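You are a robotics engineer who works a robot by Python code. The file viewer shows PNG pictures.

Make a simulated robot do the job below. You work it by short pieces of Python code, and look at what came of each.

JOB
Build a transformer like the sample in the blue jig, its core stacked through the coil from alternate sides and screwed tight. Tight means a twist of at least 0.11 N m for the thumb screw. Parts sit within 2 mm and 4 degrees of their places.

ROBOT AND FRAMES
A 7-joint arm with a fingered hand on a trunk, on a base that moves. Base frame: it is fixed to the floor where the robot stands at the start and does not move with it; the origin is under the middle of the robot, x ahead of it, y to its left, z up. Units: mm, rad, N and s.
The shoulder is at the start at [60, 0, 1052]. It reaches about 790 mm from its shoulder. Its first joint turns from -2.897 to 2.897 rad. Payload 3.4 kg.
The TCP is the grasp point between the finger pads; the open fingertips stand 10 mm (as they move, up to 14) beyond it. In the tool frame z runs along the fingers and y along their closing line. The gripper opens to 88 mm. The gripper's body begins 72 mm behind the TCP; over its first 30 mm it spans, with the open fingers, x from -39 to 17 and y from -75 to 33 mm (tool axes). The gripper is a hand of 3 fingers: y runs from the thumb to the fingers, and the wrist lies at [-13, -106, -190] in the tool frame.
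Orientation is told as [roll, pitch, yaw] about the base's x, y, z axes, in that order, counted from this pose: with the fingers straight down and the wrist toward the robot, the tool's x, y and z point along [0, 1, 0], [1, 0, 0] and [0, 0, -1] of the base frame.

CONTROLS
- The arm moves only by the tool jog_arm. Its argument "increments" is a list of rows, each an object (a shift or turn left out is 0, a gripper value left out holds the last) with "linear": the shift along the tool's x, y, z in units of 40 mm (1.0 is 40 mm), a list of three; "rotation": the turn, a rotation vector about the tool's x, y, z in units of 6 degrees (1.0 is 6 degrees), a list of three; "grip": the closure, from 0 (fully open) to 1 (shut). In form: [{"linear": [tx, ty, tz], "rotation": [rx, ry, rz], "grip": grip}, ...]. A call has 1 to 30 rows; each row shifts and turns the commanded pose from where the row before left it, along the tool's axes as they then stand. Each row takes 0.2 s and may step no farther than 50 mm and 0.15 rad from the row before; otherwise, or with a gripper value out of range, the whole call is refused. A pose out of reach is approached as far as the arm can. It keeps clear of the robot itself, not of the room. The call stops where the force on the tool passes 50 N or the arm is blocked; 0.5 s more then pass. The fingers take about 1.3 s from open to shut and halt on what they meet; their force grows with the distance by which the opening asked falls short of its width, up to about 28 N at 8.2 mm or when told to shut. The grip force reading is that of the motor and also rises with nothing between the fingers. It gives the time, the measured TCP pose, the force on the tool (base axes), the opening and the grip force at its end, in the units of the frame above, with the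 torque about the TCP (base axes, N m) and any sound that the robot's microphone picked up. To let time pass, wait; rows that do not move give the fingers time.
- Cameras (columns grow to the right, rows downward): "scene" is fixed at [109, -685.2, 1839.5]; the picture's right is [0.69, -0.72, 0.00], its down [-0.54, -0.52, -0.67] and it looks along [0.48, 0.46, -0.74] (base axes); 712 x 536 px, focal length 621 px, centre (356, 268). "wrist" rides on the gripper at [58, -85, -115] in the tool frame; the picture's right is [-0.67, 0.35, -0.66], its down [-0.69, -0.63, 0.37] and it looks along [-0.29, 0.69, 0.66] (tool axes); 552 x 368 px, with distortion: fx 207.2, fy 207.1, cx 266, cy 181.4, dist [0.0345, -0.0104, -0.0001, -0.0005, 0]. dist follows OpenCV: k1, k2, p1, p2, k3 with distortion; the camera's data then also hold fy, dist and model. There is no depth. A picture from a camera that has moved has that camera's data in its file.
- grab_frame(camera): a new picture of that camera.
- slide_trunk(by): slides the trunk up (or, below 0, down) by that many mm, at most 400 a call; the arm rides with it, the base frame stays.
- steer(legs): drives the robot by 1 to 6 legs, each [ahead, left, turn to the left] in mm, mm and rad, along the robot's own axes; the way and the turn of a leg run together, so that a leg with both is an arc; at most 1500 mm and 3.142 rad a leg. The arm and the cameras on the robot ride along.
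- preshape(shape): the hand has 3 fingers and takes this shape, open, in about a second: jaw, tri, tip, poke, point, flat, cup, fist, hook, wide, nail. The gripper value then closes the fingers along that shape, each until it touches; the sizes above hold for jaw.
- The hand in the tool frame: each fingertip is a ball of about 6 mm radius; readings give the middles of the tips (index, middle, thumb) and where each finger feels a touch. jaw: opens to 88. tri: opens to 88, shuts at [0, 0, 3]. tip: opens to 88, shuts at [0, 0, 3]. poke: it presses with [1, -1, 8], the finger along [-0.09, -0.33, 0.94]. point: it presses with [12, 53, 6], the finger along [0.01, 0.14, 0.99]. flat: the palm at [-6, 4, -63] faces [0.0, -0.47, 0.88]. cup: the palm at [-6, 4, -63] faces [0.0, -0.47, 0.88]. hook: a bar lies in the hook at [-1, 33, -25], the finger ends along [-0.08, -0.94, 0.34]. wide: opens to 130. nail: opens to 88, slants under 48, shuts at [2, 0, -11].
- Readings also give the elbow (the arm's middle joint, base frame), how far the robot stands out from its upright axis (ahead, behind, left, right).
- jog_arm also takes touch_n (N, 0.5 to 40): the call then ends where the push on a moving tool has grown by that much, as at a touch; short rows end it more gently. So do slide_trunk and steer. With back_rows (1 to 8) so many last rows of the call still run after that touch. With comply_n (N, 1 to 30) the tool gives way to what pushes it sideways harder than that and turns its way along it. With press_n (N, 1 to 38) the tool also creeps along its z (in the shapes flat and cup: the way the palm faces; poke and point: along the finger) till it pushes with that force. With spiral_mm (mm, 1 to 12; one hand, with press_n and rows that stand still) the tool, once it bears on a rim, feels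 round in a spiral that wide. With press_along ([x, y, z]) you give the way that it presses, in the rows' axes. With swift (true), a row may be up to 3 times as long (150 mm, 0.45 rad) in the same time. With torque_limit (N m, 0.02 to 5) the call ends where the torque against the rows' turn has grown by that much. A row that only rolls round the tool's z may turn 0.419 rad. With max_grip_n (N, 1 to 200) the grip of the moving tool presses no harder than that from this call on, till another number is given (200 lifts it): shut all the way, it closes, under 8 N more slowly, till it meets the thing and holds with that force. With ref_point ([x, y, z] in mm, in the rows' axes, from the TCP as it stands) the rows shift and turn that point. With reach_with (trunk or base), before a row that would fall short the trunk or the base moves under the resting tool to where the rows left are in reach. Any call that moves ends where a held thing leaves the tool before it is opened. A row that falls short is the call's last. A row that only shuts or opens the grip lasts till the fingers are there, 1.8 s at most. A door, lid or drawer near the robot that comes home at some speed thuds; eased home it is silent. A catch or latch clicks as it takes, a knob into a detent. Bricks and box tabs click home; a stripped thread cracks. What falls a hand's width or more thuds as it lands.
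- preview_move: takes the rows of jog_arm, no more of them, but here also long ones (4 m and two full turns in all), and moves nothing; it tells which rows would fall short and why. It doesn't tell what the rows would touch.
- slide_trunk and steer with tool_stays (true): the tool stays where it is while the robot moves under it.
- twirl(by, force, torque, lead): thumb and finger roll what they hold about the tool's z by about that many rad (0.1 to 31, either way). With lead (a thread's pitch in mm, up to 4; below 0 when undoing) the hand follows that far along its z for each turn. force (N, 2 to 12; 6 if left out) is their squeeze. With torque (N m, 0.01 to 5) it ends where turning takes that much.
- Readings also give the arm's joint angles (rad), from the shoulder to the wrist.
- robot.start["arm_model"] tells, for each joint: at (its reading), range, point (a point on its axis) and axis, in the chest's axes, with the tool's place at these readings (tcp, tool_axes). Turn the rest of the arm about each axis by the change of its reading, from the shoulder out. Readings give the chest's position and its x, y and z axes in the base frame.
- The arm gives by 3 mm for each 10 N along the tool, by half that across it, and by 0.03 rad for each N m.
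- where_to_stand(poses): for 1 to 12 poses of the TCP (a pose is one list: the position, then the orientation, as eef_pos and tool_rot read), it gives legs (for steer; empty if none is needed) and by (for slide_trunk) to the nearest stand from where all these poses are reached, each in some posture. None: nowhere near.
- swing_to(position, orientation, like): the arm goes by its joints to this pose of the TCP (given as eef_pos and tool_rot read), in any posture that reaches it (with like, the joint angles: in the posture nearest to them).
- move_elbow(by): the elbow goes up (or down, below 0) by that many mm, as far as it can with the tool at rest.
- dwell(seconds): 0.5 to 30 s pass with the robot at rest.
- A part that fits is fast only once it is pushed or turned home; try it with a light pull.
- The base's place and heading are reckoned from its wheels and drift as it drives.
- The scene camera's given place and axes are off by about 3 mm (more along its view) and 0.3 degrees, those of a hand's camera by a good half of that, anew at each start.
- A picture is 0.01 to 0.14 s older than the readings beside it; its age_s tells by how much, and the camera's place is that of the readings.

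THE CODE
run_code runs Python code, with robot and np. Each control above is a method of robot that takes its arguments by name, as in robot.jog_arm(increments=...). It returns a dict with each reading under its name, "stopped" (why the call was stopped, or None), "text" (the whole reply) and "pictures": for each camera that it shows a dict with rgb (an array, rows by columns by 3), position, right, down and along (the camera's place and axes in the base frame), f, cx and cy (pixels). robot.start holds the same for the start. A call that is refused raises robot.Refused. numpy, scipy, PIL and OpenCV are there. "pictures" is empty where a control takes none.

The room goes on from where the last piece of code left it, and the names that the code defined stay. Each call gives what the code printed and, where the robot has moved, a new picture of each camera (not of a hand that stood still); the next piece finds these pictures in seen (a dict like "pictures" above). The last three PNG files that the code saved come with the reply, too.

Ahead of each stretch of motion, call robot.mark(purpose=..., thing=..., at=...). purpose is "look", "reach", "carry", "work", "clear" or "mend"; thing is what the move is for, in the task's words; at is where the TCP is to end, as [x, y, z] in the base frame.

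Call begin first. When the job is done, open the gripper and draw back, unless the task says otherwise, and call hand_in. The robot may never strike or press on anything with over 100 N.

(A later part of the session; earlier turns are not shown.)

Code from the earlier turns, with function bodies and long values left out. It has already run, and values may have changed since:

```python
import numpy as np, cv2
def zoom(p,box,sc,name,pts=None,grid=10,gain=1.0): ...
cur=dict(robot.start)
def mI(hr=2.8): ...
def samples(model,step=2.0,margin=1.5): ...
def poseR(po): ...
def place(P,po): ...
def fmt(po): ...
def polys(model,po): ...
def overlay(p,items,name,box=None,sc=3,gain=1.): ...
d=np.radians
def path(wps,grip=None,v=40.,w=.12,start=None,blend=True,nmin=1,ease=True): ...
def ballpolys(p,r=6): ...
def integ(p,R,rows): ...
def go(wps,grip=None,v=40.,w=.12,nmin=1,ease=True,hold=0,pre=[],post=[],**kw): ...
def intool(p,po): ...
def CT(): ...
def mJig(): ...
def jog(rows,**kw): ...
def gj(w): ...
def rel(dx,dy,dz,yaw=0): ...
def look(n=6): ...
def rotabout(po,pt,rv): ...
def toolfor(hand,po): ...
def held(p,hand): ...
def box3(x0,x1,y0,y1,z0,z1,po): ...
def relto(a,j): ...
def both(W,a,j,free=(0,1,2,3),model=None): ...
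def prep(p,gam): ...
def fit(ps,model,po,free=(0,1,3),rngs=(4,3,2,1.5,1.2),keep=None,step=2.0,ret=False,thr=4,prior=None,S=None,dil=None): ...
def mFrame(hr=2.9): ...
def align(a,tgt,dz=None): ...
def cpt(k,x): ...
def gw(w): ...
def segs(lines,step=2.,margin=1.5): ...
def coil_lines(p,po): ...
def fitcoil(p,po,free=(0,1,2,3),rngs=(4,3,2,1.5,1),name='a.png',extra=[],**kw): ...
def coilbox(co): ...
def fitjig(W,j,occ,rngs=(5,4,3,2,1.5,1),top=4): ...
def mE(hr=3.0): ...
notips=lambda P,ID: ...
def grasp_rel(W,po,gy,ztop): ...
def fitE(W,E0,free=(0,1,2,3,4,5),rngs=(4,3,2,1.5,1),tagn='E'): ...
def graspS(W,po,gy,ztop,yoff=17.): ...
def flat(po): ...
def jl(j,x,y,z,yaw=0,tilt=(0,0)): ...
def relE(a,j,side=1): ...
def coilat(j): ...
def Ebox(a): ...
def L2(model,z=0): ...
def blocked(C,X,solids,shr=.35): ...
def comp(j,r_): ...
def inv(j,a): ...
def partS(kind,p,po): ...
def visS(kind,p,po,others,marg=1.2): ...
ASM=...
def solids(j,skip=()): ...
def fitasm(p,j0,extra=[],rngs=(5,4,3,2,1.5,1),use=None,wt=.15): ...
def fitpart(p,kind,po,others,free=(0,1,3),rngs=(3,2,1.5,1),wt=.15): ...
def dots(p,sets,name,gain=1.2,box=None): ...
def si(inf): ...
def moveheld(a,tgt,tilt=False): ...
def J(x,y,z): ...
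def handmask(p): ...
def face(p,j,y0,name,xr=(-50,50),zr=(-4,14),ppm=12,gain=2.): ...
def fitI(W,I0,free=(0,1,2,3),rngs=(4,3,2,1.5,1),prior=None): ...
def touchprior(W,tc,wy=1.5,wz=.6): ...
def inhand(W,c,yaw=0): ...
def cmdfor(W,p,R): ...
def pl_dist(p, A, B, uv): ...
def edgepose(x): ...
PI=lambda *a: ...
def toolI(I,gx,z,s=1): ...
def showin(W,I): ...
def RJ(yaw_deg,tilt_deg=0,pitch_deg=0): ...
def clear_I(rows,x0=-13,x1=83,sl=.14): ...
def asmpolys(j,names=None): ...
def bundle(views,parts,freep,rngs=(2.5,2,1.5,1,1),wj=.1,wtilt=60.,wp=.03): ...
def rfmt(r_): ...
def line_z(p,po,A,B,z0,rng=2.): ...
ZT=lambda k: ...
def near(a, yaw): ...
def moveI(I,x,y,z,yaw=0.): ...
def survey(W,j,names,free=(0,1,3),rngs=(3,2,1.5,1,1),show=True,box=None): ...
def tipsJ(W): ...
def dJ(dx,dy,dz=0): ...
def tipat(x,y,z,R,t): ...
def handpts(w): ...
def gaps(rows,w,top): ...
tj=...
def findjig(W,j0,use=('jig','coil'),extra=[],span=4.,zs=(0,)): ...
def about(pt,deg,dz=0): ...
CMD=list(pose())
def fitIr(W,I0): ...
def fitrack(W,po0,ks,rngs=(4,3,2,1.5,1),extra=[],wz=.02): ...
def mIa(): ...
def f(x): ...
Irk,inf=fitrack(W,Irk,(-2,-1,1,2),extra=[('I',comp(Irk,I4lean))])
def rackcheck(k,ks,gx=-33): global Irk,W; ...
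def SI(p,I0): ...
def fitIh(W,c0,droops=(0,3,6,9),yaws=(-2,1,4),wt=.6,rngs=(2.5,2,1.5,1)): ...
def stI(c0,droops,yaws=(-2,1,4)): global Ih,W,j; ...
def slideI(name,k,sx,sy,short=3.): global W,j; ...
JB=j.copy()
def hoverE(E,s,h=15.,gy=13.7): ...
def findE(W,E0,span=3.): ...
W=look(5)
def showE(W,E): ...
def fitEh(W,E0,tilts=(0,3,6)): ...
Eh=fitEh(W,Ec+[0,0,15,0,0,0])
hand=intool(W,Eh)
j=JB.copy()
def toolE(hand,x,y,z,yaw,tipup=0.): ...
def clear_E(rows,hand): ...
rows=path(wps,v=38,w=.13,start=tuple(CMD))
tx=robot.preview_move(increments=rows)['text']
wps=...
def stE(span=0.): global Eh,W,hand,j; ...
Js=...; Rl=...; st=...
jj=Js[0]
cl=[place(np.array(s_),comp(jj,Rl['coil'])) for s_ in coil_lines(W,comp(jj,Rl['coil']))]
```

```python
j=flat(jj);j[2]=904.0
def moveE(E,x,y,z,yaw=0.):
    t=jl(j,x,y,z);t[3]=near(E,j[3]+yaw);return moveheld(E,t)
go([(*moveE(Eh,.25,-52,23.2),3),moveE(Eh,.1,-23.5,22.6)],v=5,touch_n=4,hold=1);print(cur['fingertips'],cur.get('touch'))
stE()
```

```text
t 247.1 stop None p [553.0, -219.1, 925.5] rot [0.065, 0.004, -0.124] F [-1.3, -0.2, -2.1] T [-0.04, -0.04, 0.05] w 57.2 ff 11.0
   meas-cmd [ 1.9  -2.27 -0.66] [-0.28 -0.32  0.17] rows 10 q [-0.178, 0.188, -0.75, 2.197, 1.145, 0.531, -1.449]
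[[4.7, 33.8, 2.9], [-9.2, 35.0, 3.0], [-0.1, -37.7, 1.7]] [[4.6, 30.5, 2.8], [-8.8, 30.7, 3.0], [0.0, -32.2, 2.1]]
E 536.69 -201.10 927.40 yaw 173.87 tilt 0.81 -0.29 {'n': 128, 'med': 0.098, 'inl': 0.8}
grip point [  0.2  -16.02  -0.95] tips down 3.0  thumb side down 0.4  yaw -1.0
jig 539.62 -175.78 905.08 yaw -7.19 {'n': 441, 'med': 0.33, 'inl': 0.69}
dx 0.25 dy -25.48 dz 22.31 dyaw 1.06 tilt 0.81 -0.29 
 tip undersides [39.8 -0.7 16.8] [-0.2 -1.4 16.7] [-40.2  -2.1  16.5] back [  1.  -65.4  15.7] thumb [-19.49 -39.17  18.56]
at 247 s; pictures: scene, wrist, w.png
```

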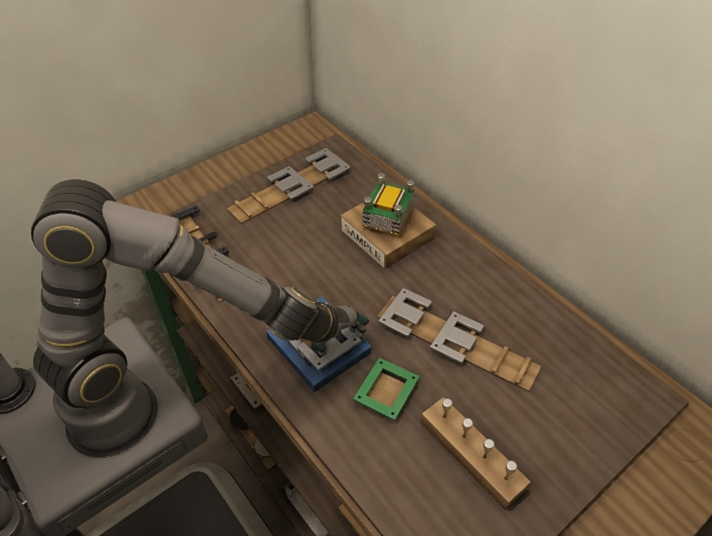

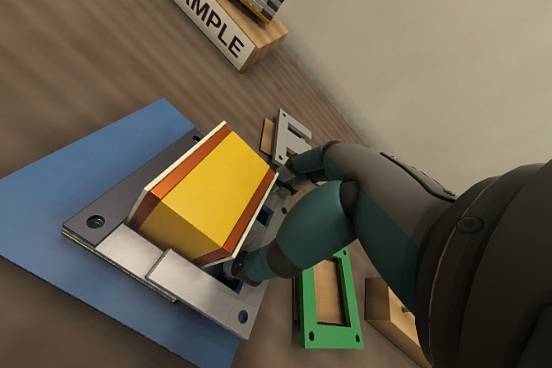

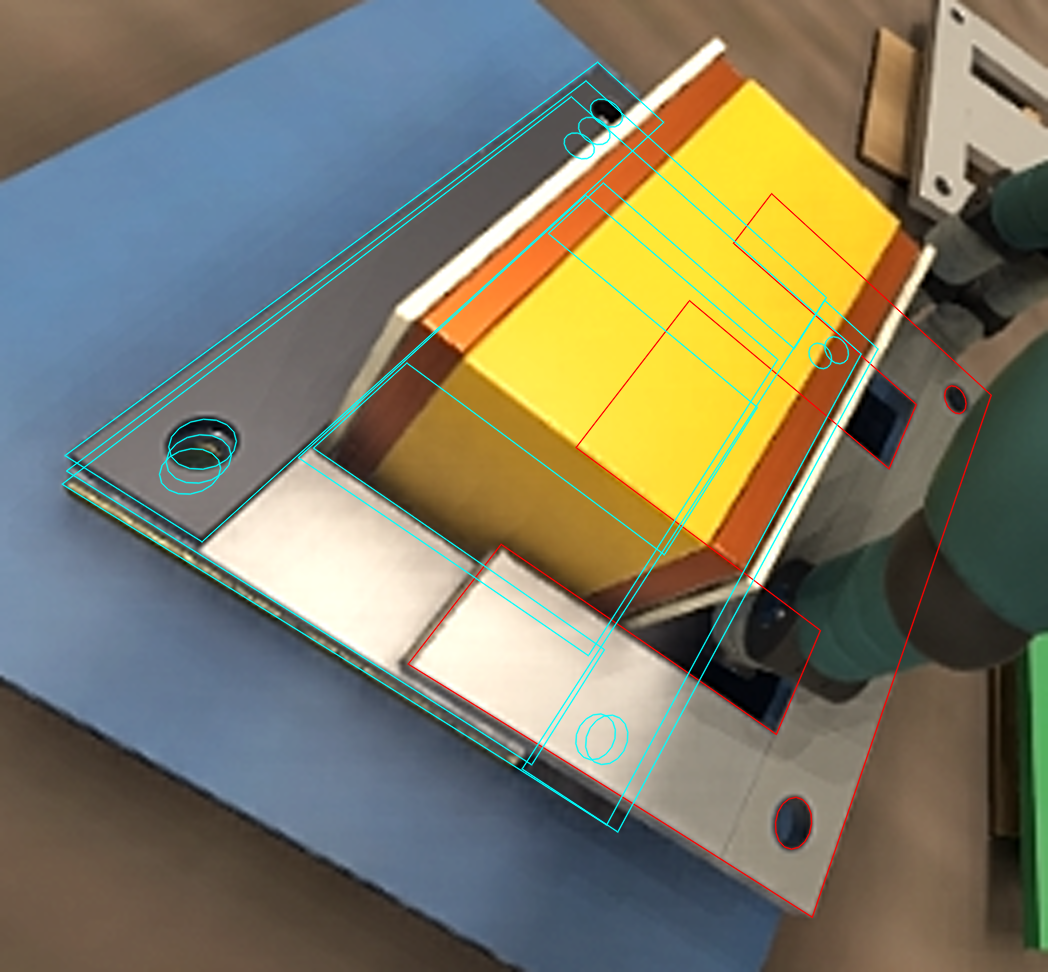

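```python
go([(dJ(0,2.8,0),CMD[1])],v=2,ease=False,post=[{},{},{'grip':gj(66)}]);print(cur['fingertips'],cur.get('touch'))
ASM['E2']=('E',np.array([.2,-22.6,ZT(2),np.pi,0,0]))
W=look(8);prep(W,1.)
Js,Rl,st=bundle([(W,j,list(ASM),[])],ASM,{'coil':(0,1,3),'E2':(0,1,2,3),'I2':(0,1,3)},rngs=(3,2,1.5,1,1),wtilt=30.)
print(fmt(Js[0]),st)
for n in ['coil','E2','I2']: print(n,rfmt(Rl[n]))
j=flat(Js[0]);overlay(W,[polys(mE(),comp(Js[0],Rl['E2'])),polys(mI(3),comp(Js[0],Rl['I2']))],'w.png',gain=1.3);print(tipsJ(W))
```

```text
t 248.9 stop None p [552.6, -213.0, 926.2] rot [0.065, 0.004, -0.124] F [0.6, 0.4, -0.2] T [0.03, -0.02, -0.02] w 65.8 ff 0.1
   meas-cmd [1.15 1.05 0.04] [-0.28 -0.32  0.17] rows 5 q [-0.187, 0.178, -0.747, 2.206, 1.138, 0.52, -1.438]
[[5.6, 38.9, 2.4], [-8.9, 39.0, 2.9], [-0.2, -39.9, 2.9]] None
539.94 -176.41 904.27 yaw -7.18 tilt -0.28 -0.48 {(0, 'jig'): (155, 0.08), (0, 'coil'): (177, 0.17), (0, 'E1'): (22, 0.62), (0, 'I1'): (6, 0.51), (0, 'I2'): (99, 0.16), (0, 'E2'): (106, 0.13)}
coil dx 0.84 dy -0.66 dz -7.65 dyaw -0.24
E2 dx 0.29 dy -22.25 dz 16.50 dyaw 0.73
I2 dx -0.09 dy 31.15 dz 16.80 dyaw -0.49
[[ 55.  -30.1  19.6]
 [ 55.1 -44.5  18.2]
 [-23.8 -36.   19.2]]
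at 249 s; pictures: scene, wrist, w.png
```

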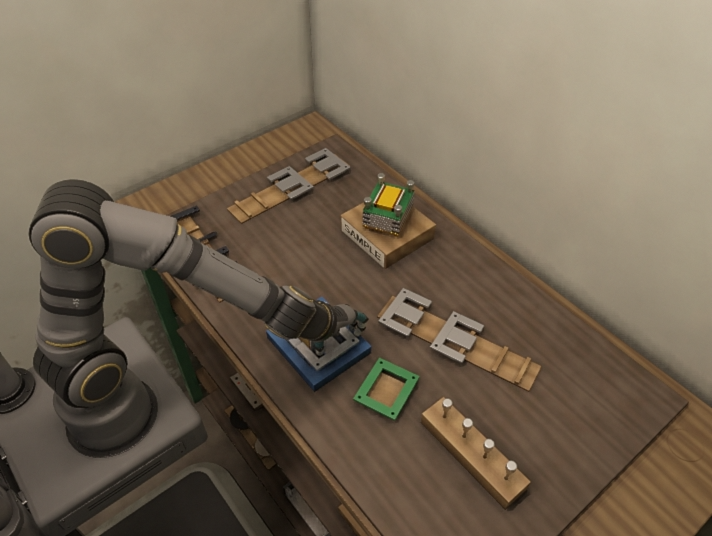

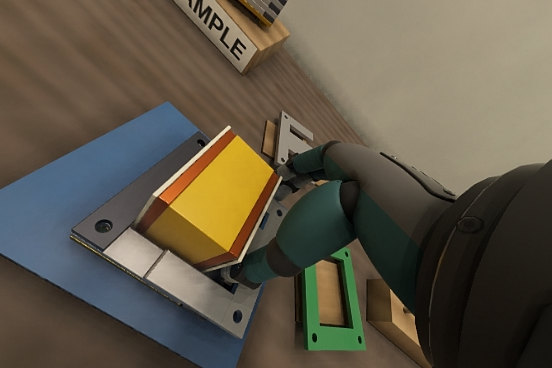

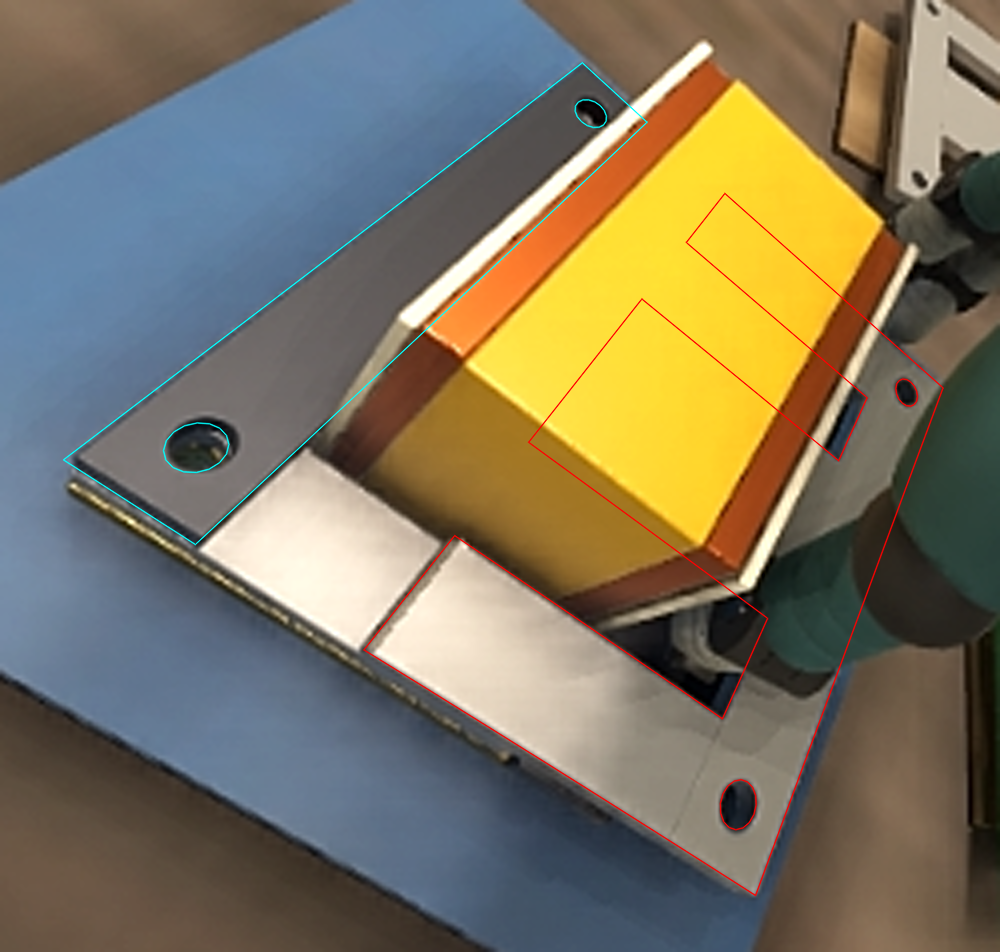

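```python
ASM['E2']=('E',np.r_[Rl['E2'][:2],ZT(2),Rl['E2'][3],0,0])
def pushE(name,k,sy,short=2.5,xt=-.15):
    """E from the sy side; hand at heading about 0"""
    global W,j
    r_=ASM[name][1];hd,off=(5.9+.35,10.6) if sy>0 else (-2.4,8.3);R=RJ(hd);zt=ZT(k)-6+4.9
    yb=r_[1]+sy*40;xb=r_[0]-sy*40*np.sin((r_[3]+np.pi/2)%np.pi-np.pi/2);L0=(CMD[0]-j[:3])@poseR(j);top=ZT(k)+15
    robot.mark(purpose='work',thing='E lamination',at=[float(a) for a in J(0,sy*(40+off),zt)])
    rows=path([(J(L0[0],L0[1],top),CMD[1],3),(J(1,yb+sy*(off+8),top),R,7),(J(.5,yb+sy*(off+7),zt),R,3),(J(.5,yb+sy*(off+3),zt),R)],v=13,start=tuple(CMD))
    st=integ(CMD[0],CMD[1],rows)[-1]
    rows+=path([(J(.5+np.clip(xt-xb,-1.5,1.5),sy*(40+off+short),zt),R)],v=5.5,start=st)+[{},{}]
    jog(rows)
    r_[[0,1,3]]=[0,sy*short,0 if sy>0 else np.pi];measE(name)
def measE(name,others=()):
    global W,j
    W=look(8);prep(W,1.);j,inf=fitasm(W,j,use=('jig','coil'),rngs=(4,3,2,1.5,1,1))
    Js,Rl,st=bundle([(W,j,list(ASM),[])],ASM,{'coil':(0,1,3),name:(0,1,3),**{n:(0,1,3) for n in others}},rngs=(3,2,1.5,1,1),wtilt=60.)
    print('jig',fmt(Js[0]));j=flat(Js[0])
    for n in ['coil',name,*others]: print(' ',n,rfmt(Rl[n]),st.get((0,n)))
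    ASM[name]=(ASM[name][0],Rl[name]);print(tipsJ(W).tolist(),cur.get('touch'))
    overlay(W,[polys(mE(),comp(Js[0],Rl[name])),[q for n in others for q in polys(mI(3) if n[0]=='I' else mE(),comp(Js[0],Rl[n]))]+polys(mJig()[:1],Js[0])],'w.png',gain=1.4,box=(30,90,400,368),sc=3)
pushE('E2',2,-1)
```

```text
t 252.0 stop None p [533.3, -229.1, 919.1] rot [-0.001, 0.002, -0.166] F [-0.1, -0.6, 0.0] T [-0.04, 0.01, -0.04] w 66.2 ff 0.0
   meas-cmd [ 0.16 -2.35 -0.87] [-0.04  0.12  0.07] rows 15 q [-0.227, 0.14, -0.805, 2.278, 1.18, 0.424, -1.522]
jig 539.77 -176.06 905.37 yaw -7.05 tilt 0.20 -0.10
  coil dx 0.40 dy -0.00 dz -7.65 dyaw -0.29 (184, 0.22)
  E2 dx 0.00 dy -3.85 dz 16.80 dyaw 0.85 (97, 0.15)
[[38.7, -47.2, 12.1], [38.2, -61.7, 11.7], [-40.2, -49.6, 11.8]] [[11.4, 38.8, -0.7], None, None]
at 252 s; pictures: scene, wrist, w.png
```

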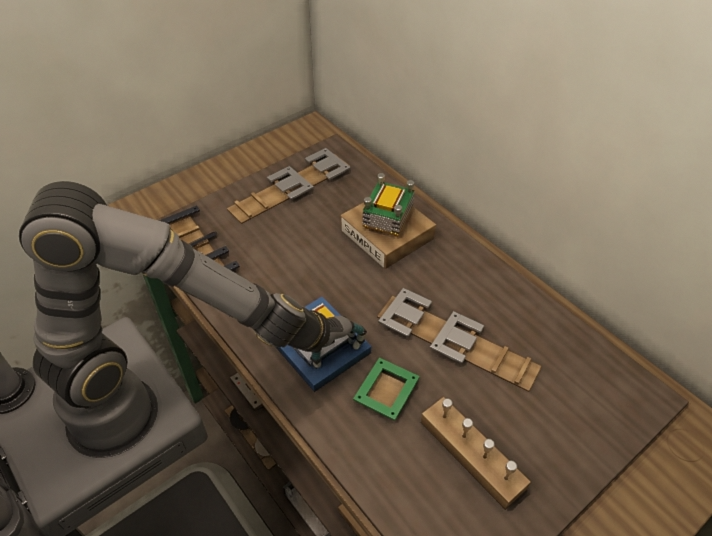

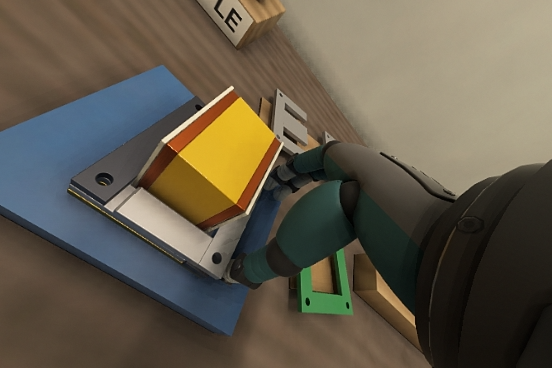

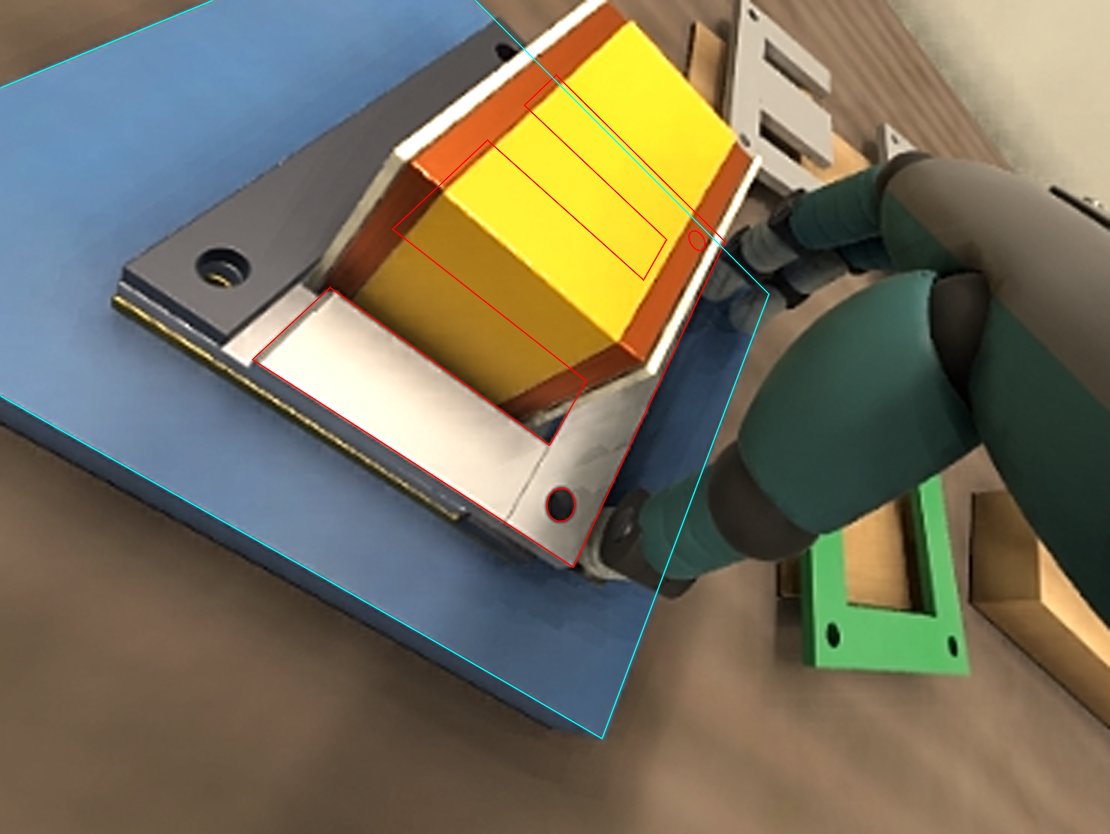

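```python
def nudgeE(name,sy,keep=.4,xt=-.15,hold=3):
    r_=ASM[name][1];yw=(r_[3]+np.pi/2)%np.pi-np.pi/2;xb=r_[0]-sy*40*np.sin(yw);dy=-(r_[1]-sy*keep)
    p,R=about(J(0,r_[1]+sy*40,0),-np.degrees(yw));p=p+poseR(j)@[np.clip(xt-xb,-.25*abs(dy),.25*abs(dy)),dy,0]
    go([(p,R)],v=1.5,ease=False,hold=hold);r_[[1,3]]=[sy*keep,r_[3]-yw]
nudgeE('E2',-1,.6);measE('E2',('I2',))
```

```text
t 253.3 stop None p [532.8, -222.5, 919.0] rot [-0.002, 0.003, -0.176] F [-0.6, -0.6, 0.3] T [0.0, 0.01, -0.02] w 66.2 ff 0.1
   meas-cmd [ 0.11  0.91 -0.97] [-0.08  0.19  0.35] rows 6 q [-0.241, 0.12, -0.805, 2.292, 1.159, 0.401, -1.494]
jig 539.98 -176.02 904.28 yaw -7.09 tilt -0.03 -0.19
  coil dx 0.70 dy -0.50 dz -7.65 dyaw -0.13 (178, 0.18)
  E2 dx -0.11 dy -0.82 dz 16.80 dyaw 0.29 (83, 0.15)
  I2 dx 0.62 dy 31.68 dz 16.80 dyaw -0.25 (102, 0.12)
[[37.7, -44.3, 13.2], [37.1, -58.8, 12.7], [-41.3, -46.1, 12.9]] [[11.3, 39.0, -2.0], None, None]
at 253 s; pictures: scene, wrist, w.png
```

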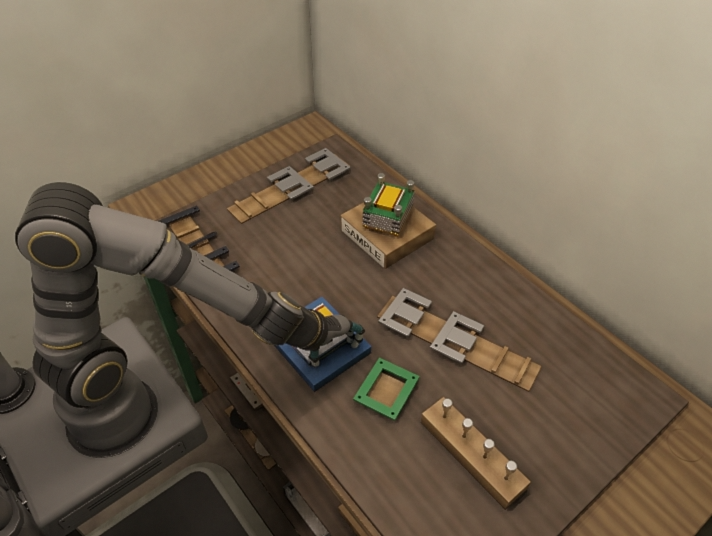

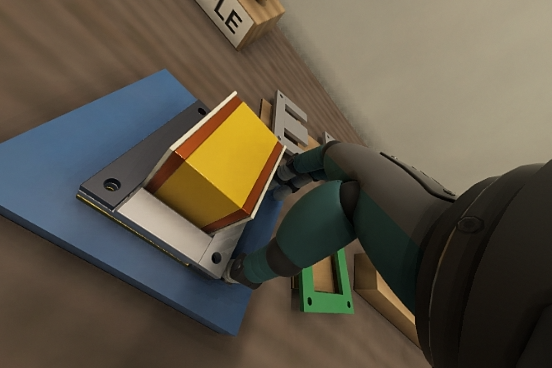

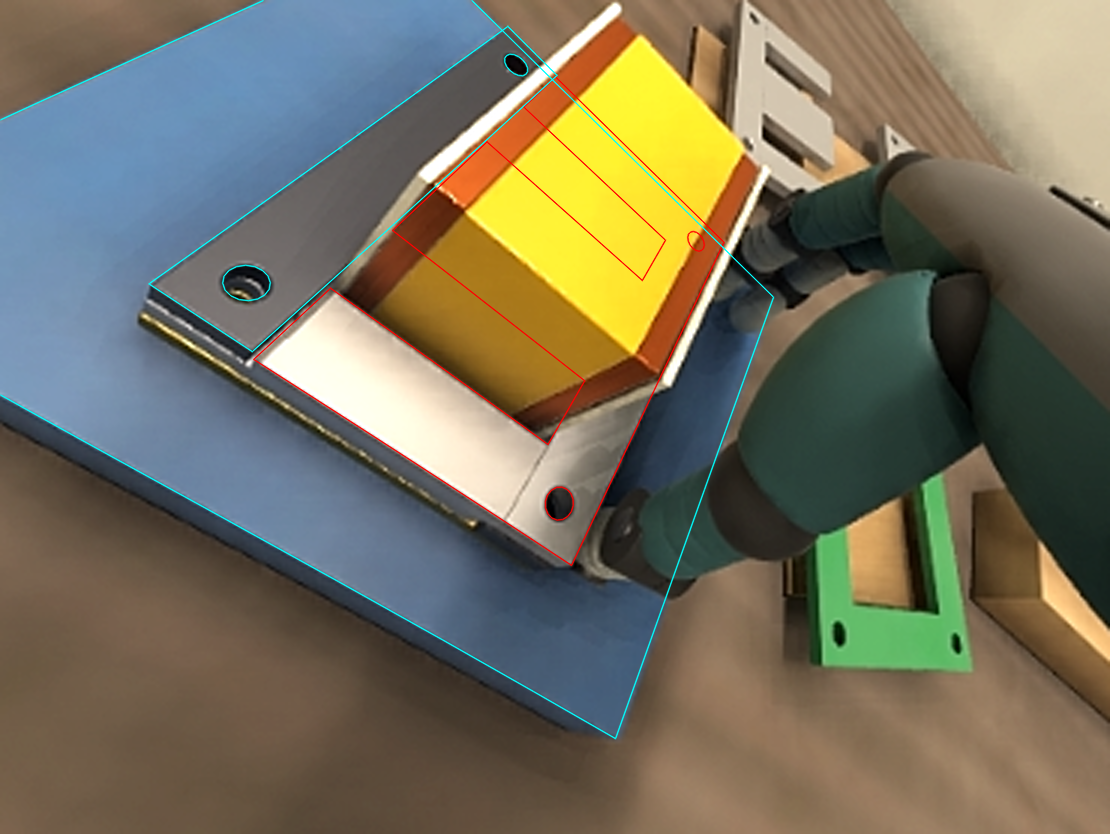

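```python
nudgeE('E2',-1,.05,hold=4);measE('E2',('I2',))
zoom(W,(70,165,200,280),9,'w3.png',gain=1.8,grid=10)
```

```text
t 254.4 stop None p [532.6, -222.4, 919.0] rot [-0.001, -0.001, -0.183] F [0.1, -0.9, 0.1] T [0.02, 0.05, 0.01] w 66.1 ff 0.1
   meas-cmd [ 0.04  0.21 -0.97] [-0.07 -0.05  0.24] rows 5 q [-0.244, 0.117, -0.805, 2.293, 1.155, 0.393, -1.484]
jig 540.09 -175.27 904.20 yaw -7.10 tilt -0.06 -0.34
  coil dx 0.77 dy -0.58 dz -7.65 dyaw -0.10 (178, 0.16)
  E2 dx -0.07 dy -0.60 dz 16.80 dyaw 0.04 (81, 0.16)
  I2 dx 0.66 dy 31.69 dz 16.80 dyaw -0.12 (103, 0.11)
[[37.5, -44.6, 13.4], [36.8, -59.1, 12.9], [-40.3, -45.6, 12.8]] [None, None, [5.3, -39.6, 0.2]]
at 254 s; pictures: scene, wrist, w.png, w3.png
```

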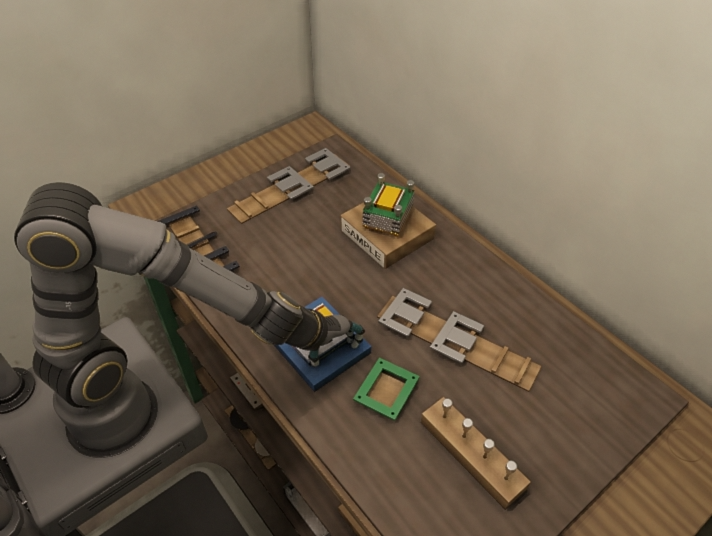

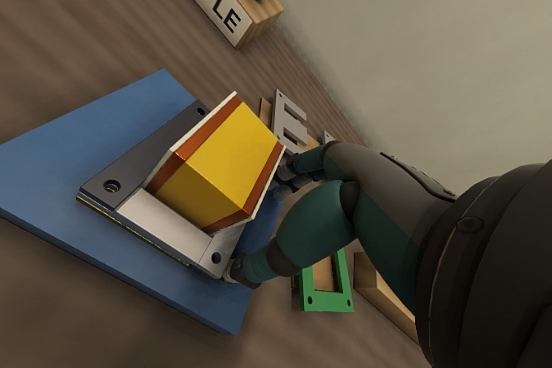

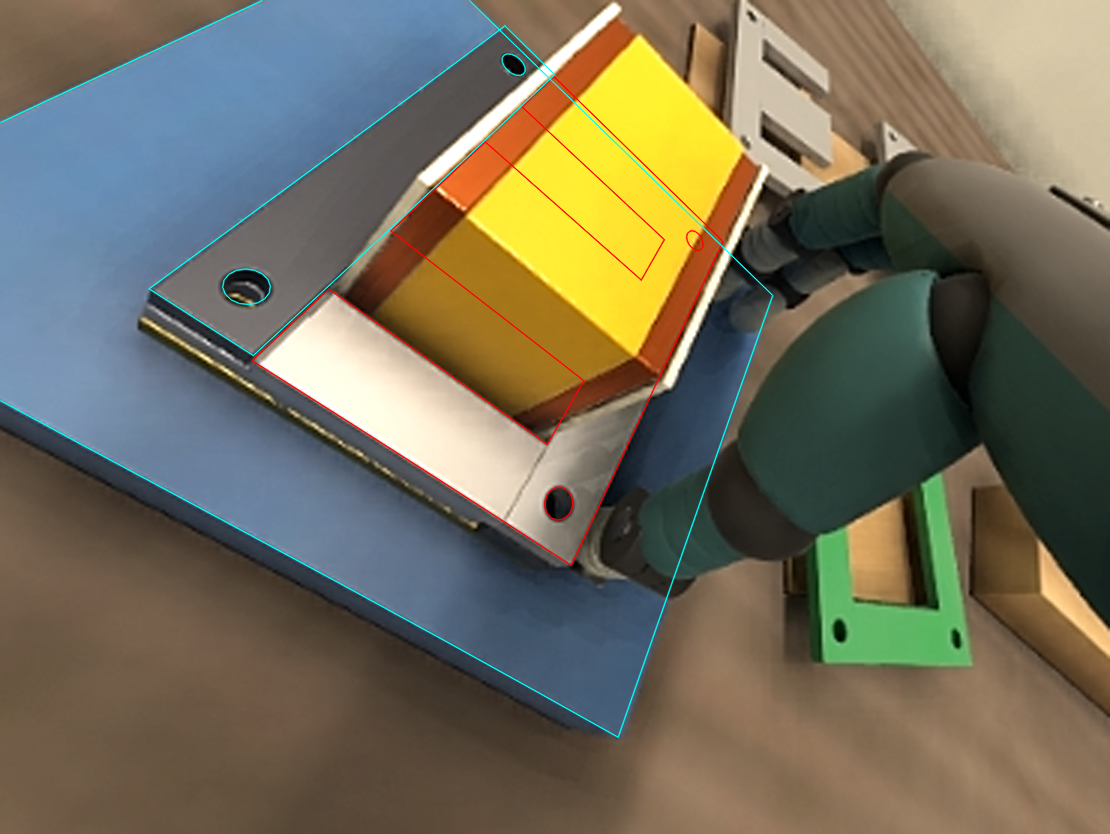

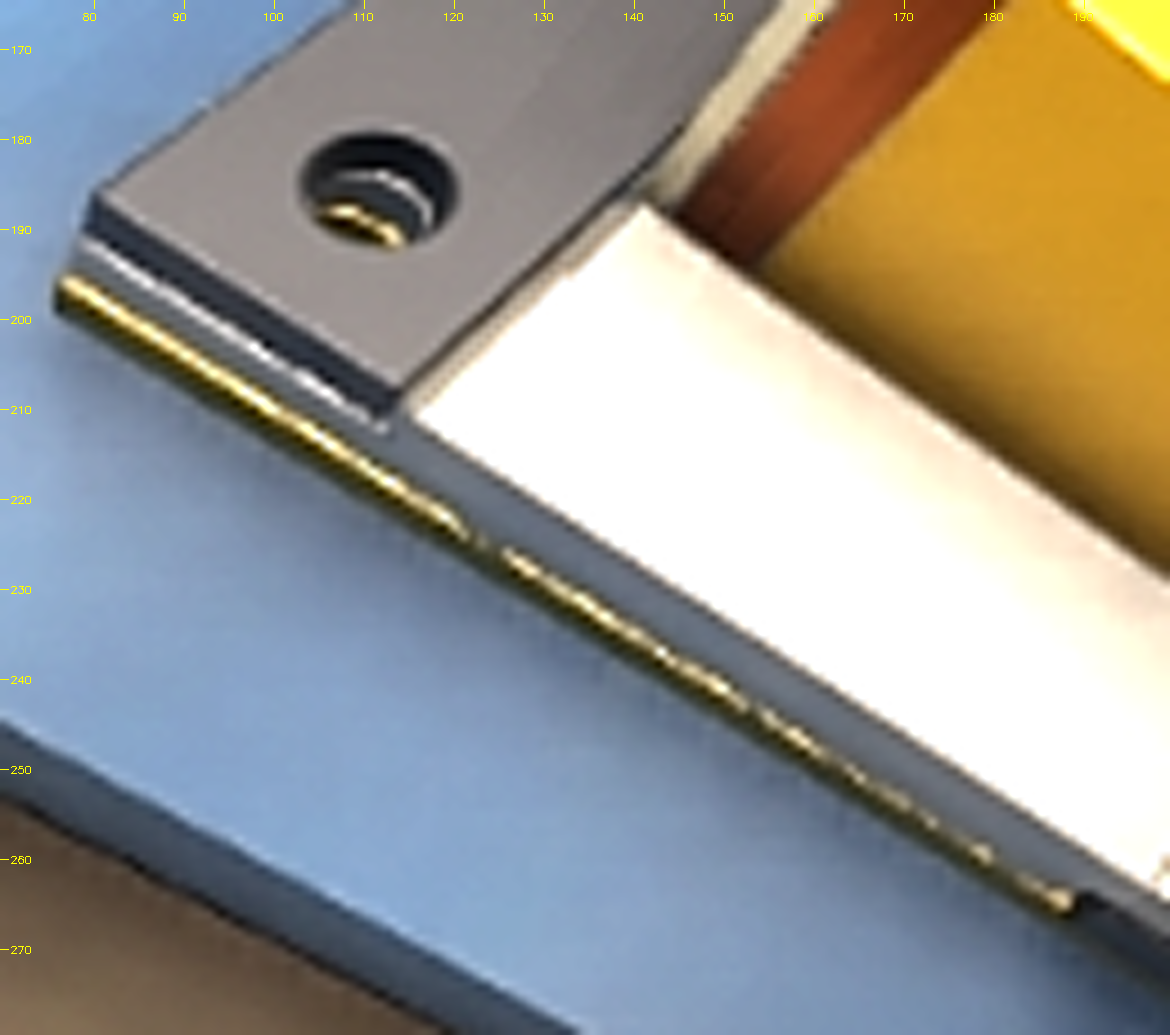

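```python
go([(dJ(0,.45,0),CMD[1])],v=1.5,ease=False,hold=4);measE('E2',('I2',))
```

```text
t 255.5 stop None p [533.2, -223.6, 919.3] rot [-0.001, -0.001, -0.185] F [-0.3, -0.7, -1.0] T [0.01, -0.03, 0.02] w 66.2 ff 0.0
   meas-cmd [ 0.59 -1.43 -0.67] [-0.07 -0.05  0.13] rows 5 q [-0.246, 0.117, -0.803, 2.295, 1.155, 0.391, -1.48]
jig 539.70 -175.45 904.25 yaw -7.14 tilt -0.08 -0.24
  coil dx 0.63 dy -0.47 dz -7.65 dyaw -0.16 (178, 0.19)
  E2 dx -0.01 dy -0.25 dz 16.80 dyaw -0.21 (80, 0.14)
  I2 dx 0.62 dy 31.89 dz 16.80 dyaw -0.21 (103, 0.13)
[[37.9, -44.0, 13.3], [37.2, -58.5, 12.8], [-41.7, -44.7, 12.6]] [[10.0, 39.4, -0.8], None, [6.4, -41.2, 0.2]]
at 256 s; pictures: scene, wrist, w.png
```

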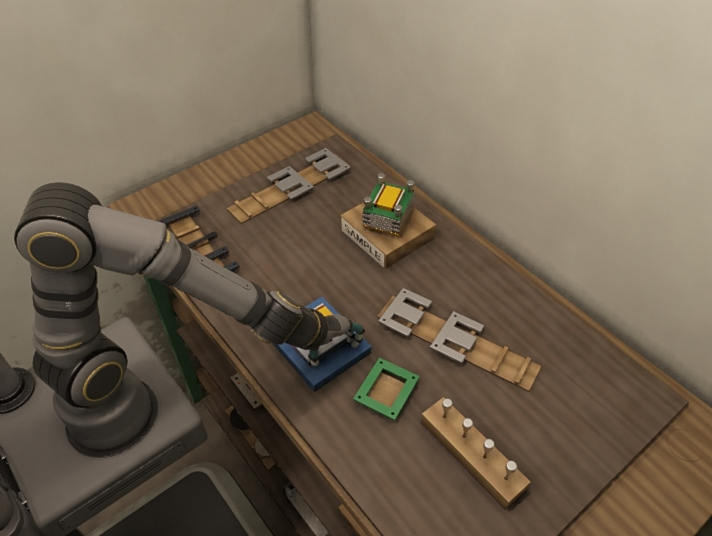

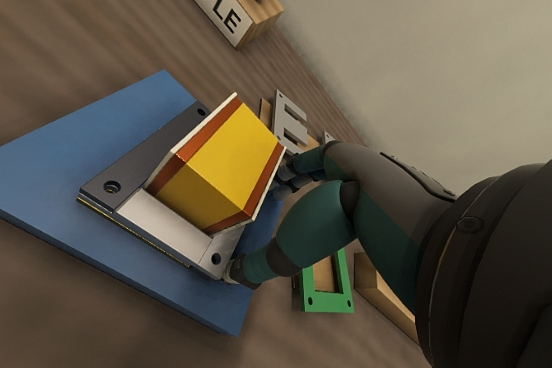

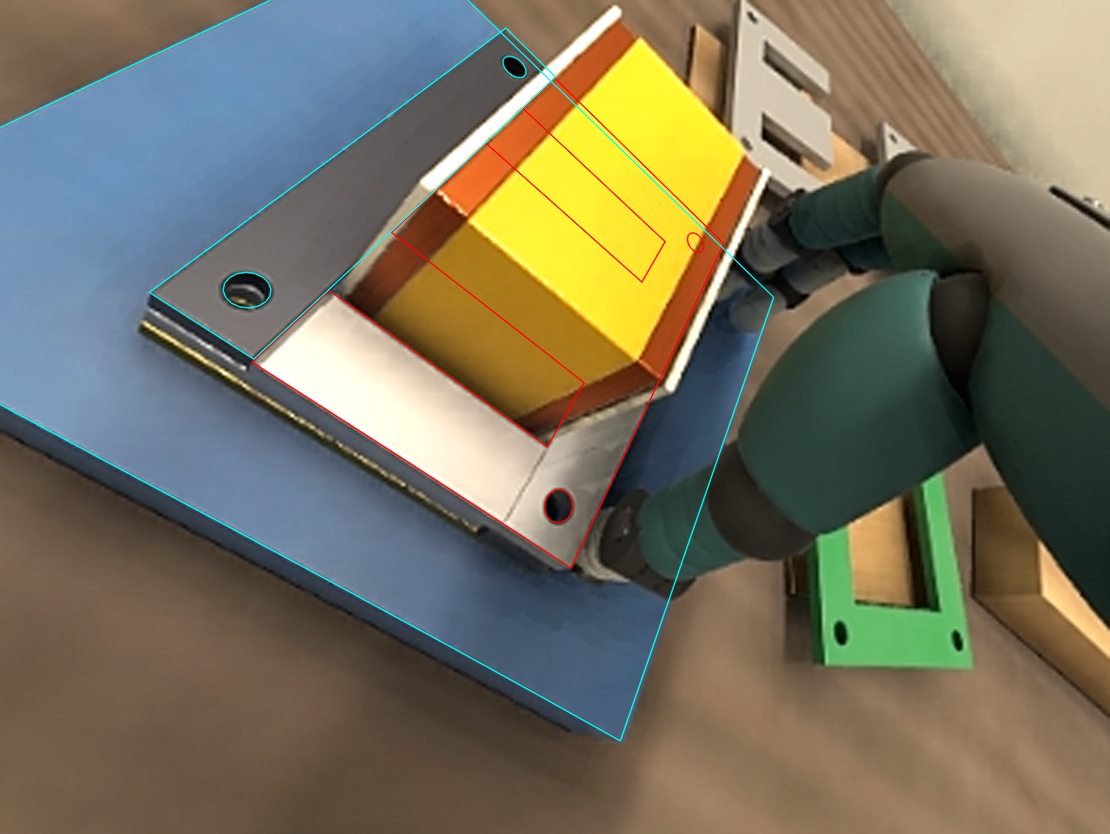

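```python
ASM['I2']=('I',np.array([.45,31.8,ZT(2),d(-.15),0,0]));JB=j.copy()
Ic=comp(Irk,np.array([0,-100.,0,0,0,0]));Ic[2]=901.2;ph,Rh=toolI(Ic,33,14,1)
robot.mark(purpose='reach',thing='I lamination',at=[float(a) for a in toolI(Ic,33,0,1)[0]])
wps=[(dJ(0,-6,2),CMD[1],3),(J(0,-58,84),RJ(8),25),(J(-10,90,80),RJ(55),50),(ph+[0,0,12],Rh,10),(ph,Rh)]
rows=path(wps,grip=(gj(26),4),v=42,w=.14,start=tuple(CMD));gaps(rows,50,17);tx=robot.preview_move(increments=rows)['text'];print(len(rows),tx)
assert tx.startswith('every')
jog(rows+[{}])
Ic=rackcheck(-2,(-2,-1,2));print(cur['fingertips'])
overlay(W,[polys(mI(3),Ic),ballpolys(W,5.5),[p_ for k in(-1,2) for p_ in polys(mI(3),comp(Irk,np.array([0,50.*k,0,0,0,0])))]],'w.png',gain=1.5)
```

```text
tcp xyz | gap to coil, stack, jig
[[ -1   0  -1  -3  -4  -6  -8 -10 -13 -17 -22 -26 -29 -29]
 [-54 -55 -39 -16   8  32  56  84 116 154 191 228 254 258]
 [ 34  71  83  83  82  82  81  77  70  58  46  33  23  11]
 [ 19  21  19  17  16  16  17  33  59  91 125 161 186 190]
 [ 12  46  56  56  55  55  54  53  63  86 116 148 171 174]
 [ 24  61  73  73  72  72  71  67  62  67  88 118 140 141]]
14 every row is in reach
fingertips at the last pose, as now bent (base frame): [[547.0, 123.0, 911.0], [561.0, 120.0, 911.0], [535.0, 45.0, 911.0]]
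t 258.8 stop None p [541.1, 82.5, 914.6] rot [-0.002, 0.003, 1.352] F [0.0, -0.8, -0.2] T [0.02, 0.0, 0.01] w 26.0 ff 0.1
   meas-cmd [-1.62 -1.36 -0.6 ] [-0.19 -0.07  0.16] rows 15 q [-0.614, 0.258, -0.489, 2.122, 1.019, 0.913, -2.033]
513.51 93.68 900.51 yaw -12.78 {'n': 462, 'med': 0.099, 'inl': 0.97}
in tool: centre [30.68  3.29 14.61] at x=0: [ 0.    3.17 14.67] yaw 0.2 droop -0.1 roll -0.2
[[4.9, 19.1, 2.0], [-8.2, 19.4, 3.0], [0.3, -20.3, 3.0]]
at 259 s; pictures: scene, wrist, w.png
```

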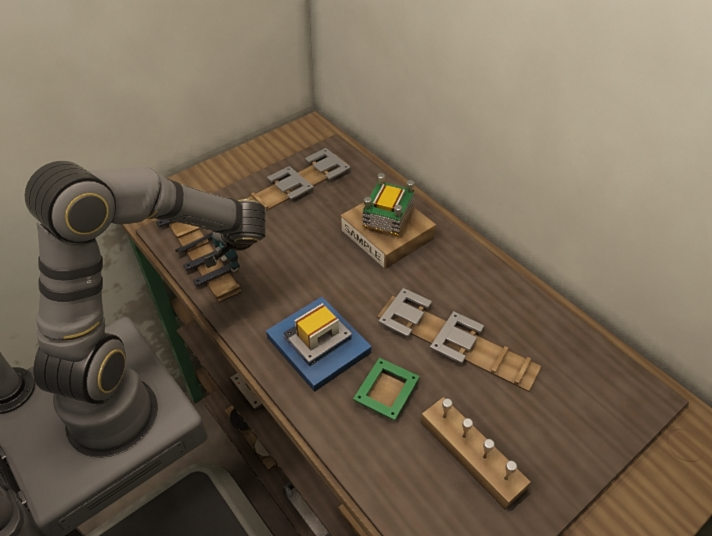

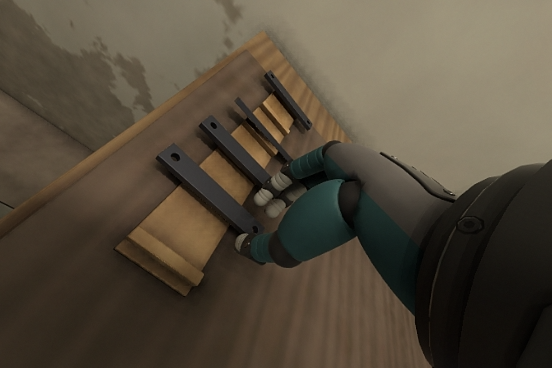

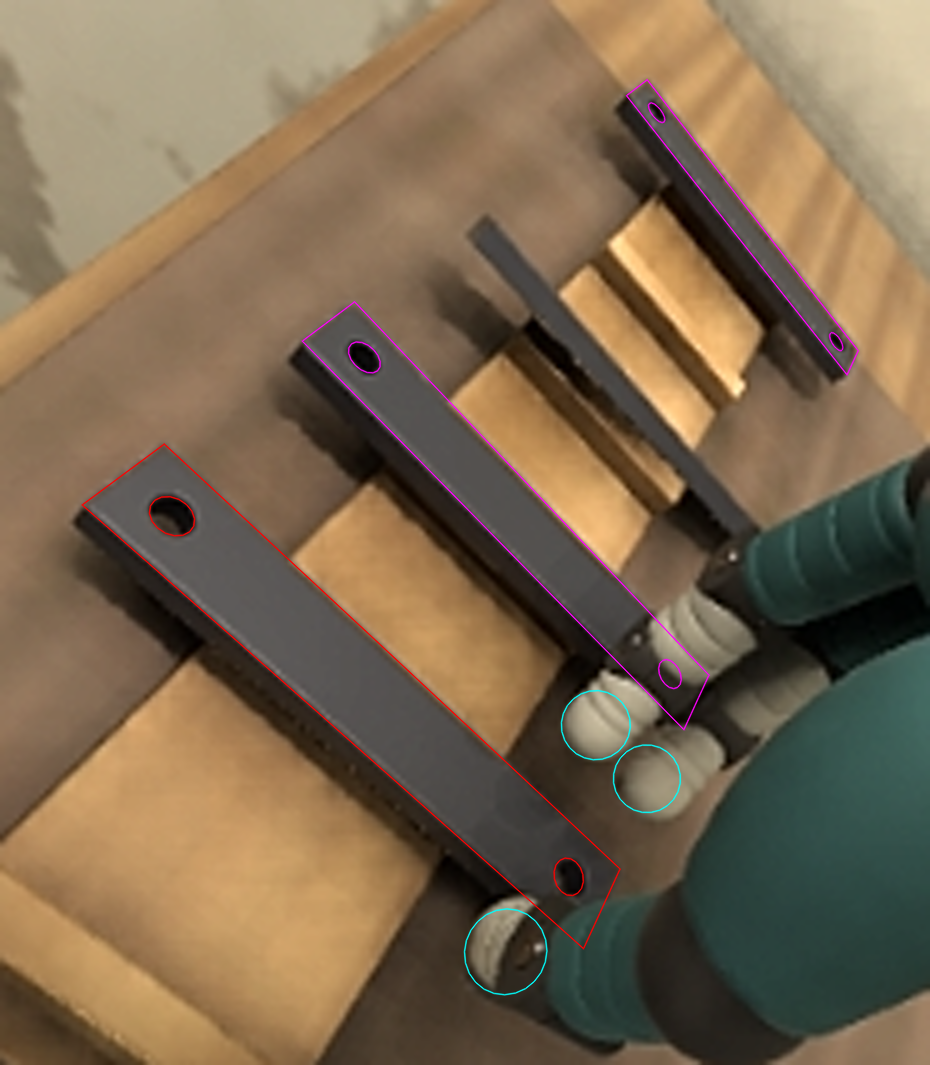

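```python
def downI(Ic,gx=32.5):
    c,Rr=intool(W,Ic);ax=Rr[:,0]*np.sign(Rr[0,0]);g=c-ax*c[0]/ax[0]
    go([(*rel(c[0]-gx,g[1]-.1,g[2]-8.5),3),rel(c[0]-gx,g[1]-.1,g[2]-.1)],v=5,touch_n=4,hold=1)
downI(Ic);Ic=rackcheck(-2,(-2,-1,2))
```

```text
t 260.2 stop None p [545.7, 85.2, 899.0] rot [-0.003, 0.003, 1.352] F [-0.1, -0.2, 0.5] T [0.03, 0.01, -0.04] w 26.0 ff 0.1
   meas-cmd [ 0.53 -1.25 -1.63] [-0.21 -0.13  0.16] rows 6 q [-0.6, 0.309, -0.469, 2.117, 1.07, 0.897, -2.08]
512.61 93.95 900.92 yaw -12.84 {'n': 449, 'med': 0.102, 'inl': 0.95}
in tool: centre [33.42  0.23 -0.4 ] at x=0: [ 0.    0.08 -0.29] yaw 0.3 droop -0.2 roll -0.2
at 260 s; pictures: scene, wrist
```

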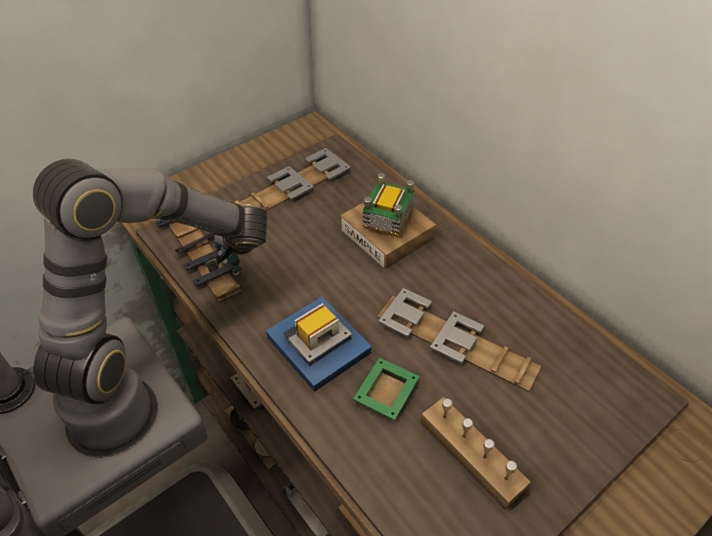

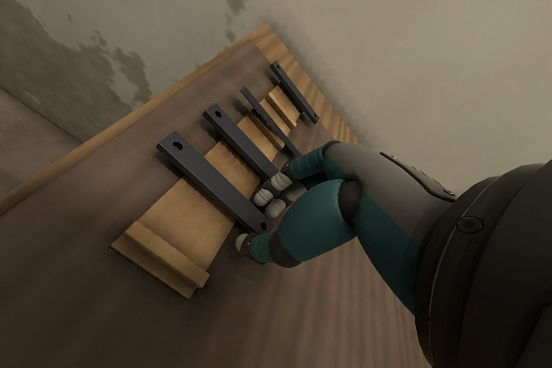

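```python
go([rel(0,0,-.3)],grip=gj(21),v=5,post=[{'grip':gj(15)},{'grip':gj(8)}]);print(cur['fingertips'],cur.get('touch'))
W=look(5);prep(W,.7);Ih=fitIh(W,(33.3,.3,0),droops=(-2,0,2))
overlay(W,[polys(mIa(),Ih),ballpolys(W,5.5)],'w.png',gain=1.5)
j=JB.copy();j[1]=-176.8
wps=[(CMD[0]+[0,0,40],CMD[1],20),(J(35,95,86),RJ(88,6),50),(J(60,-46,86),RJ(90,8),22),(J(60,-43,ZT(3)+13),RJ(90,8))]
rows=path(wps,v=42,w=.13,start=tuple(CMD));clear_I(rows);print(robot.preview_move(increments=rows)['text'])
```

```text
t 262.0 stop None p [544.8, 86.1, 900.4] rot [-0.003, 0.003, 1.352] F [-0.9, -0.4, 0.6] T [-0.02, -0.01, 0.03] w 13.0 ff 22.8
   meas-cmd [-0.37 -0.35 -0.53] [-0.21 -0.13  0.16] rows 3 q [-0.602, 0.305, -0.469, 2.117, 1.068, 0.897, -2.077]
[[9.9, 10.8, 2.5], [-9.5, 15.2, 3.1], [-1.5, -10.2, 1.2]] [[9.3, 8.4, 2.2], [-10.0, 11.9, 3.5], [-0.8, -6.2, 0.9]]
512.54 90.64 900.59 yaw -7.63 tilt -1.71 -0.26 {'n': 173, 'med': 0.47, 'inl': 0.53, 'dil': 0.0}
in tool: centre [32.77 -2.97  0.26] at x=0: [ 0.   -0.18  0.05] yaw -4.9 droop 0.4 roll 1.5
[[-27 262  18 229   1]
 [-19 240  43 207  28]
 [ -6 206  53 173  40]
 [  7 171  63 139  52]
 [ 19 137  74 106  64]
 [ 31 102  82  73  73]
 [ 40  65  85  42  78]
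 [ 47  27  86  25  80]
 [ 54 -10  86  25  80]
 [ 60 -43  76  20  71]
 [ 60 -44  49  12  44]
 [ 60 -43  36  11  31]]
every row is in reach
fingertips at the last pose, as now bent (base frame): [[586.0, -215.0, 939.0], [605.0, -213.0, 935.0], [595.0, -237.0, 938.0]]
at 262 s; pictures: scene, wrist, w.png
```

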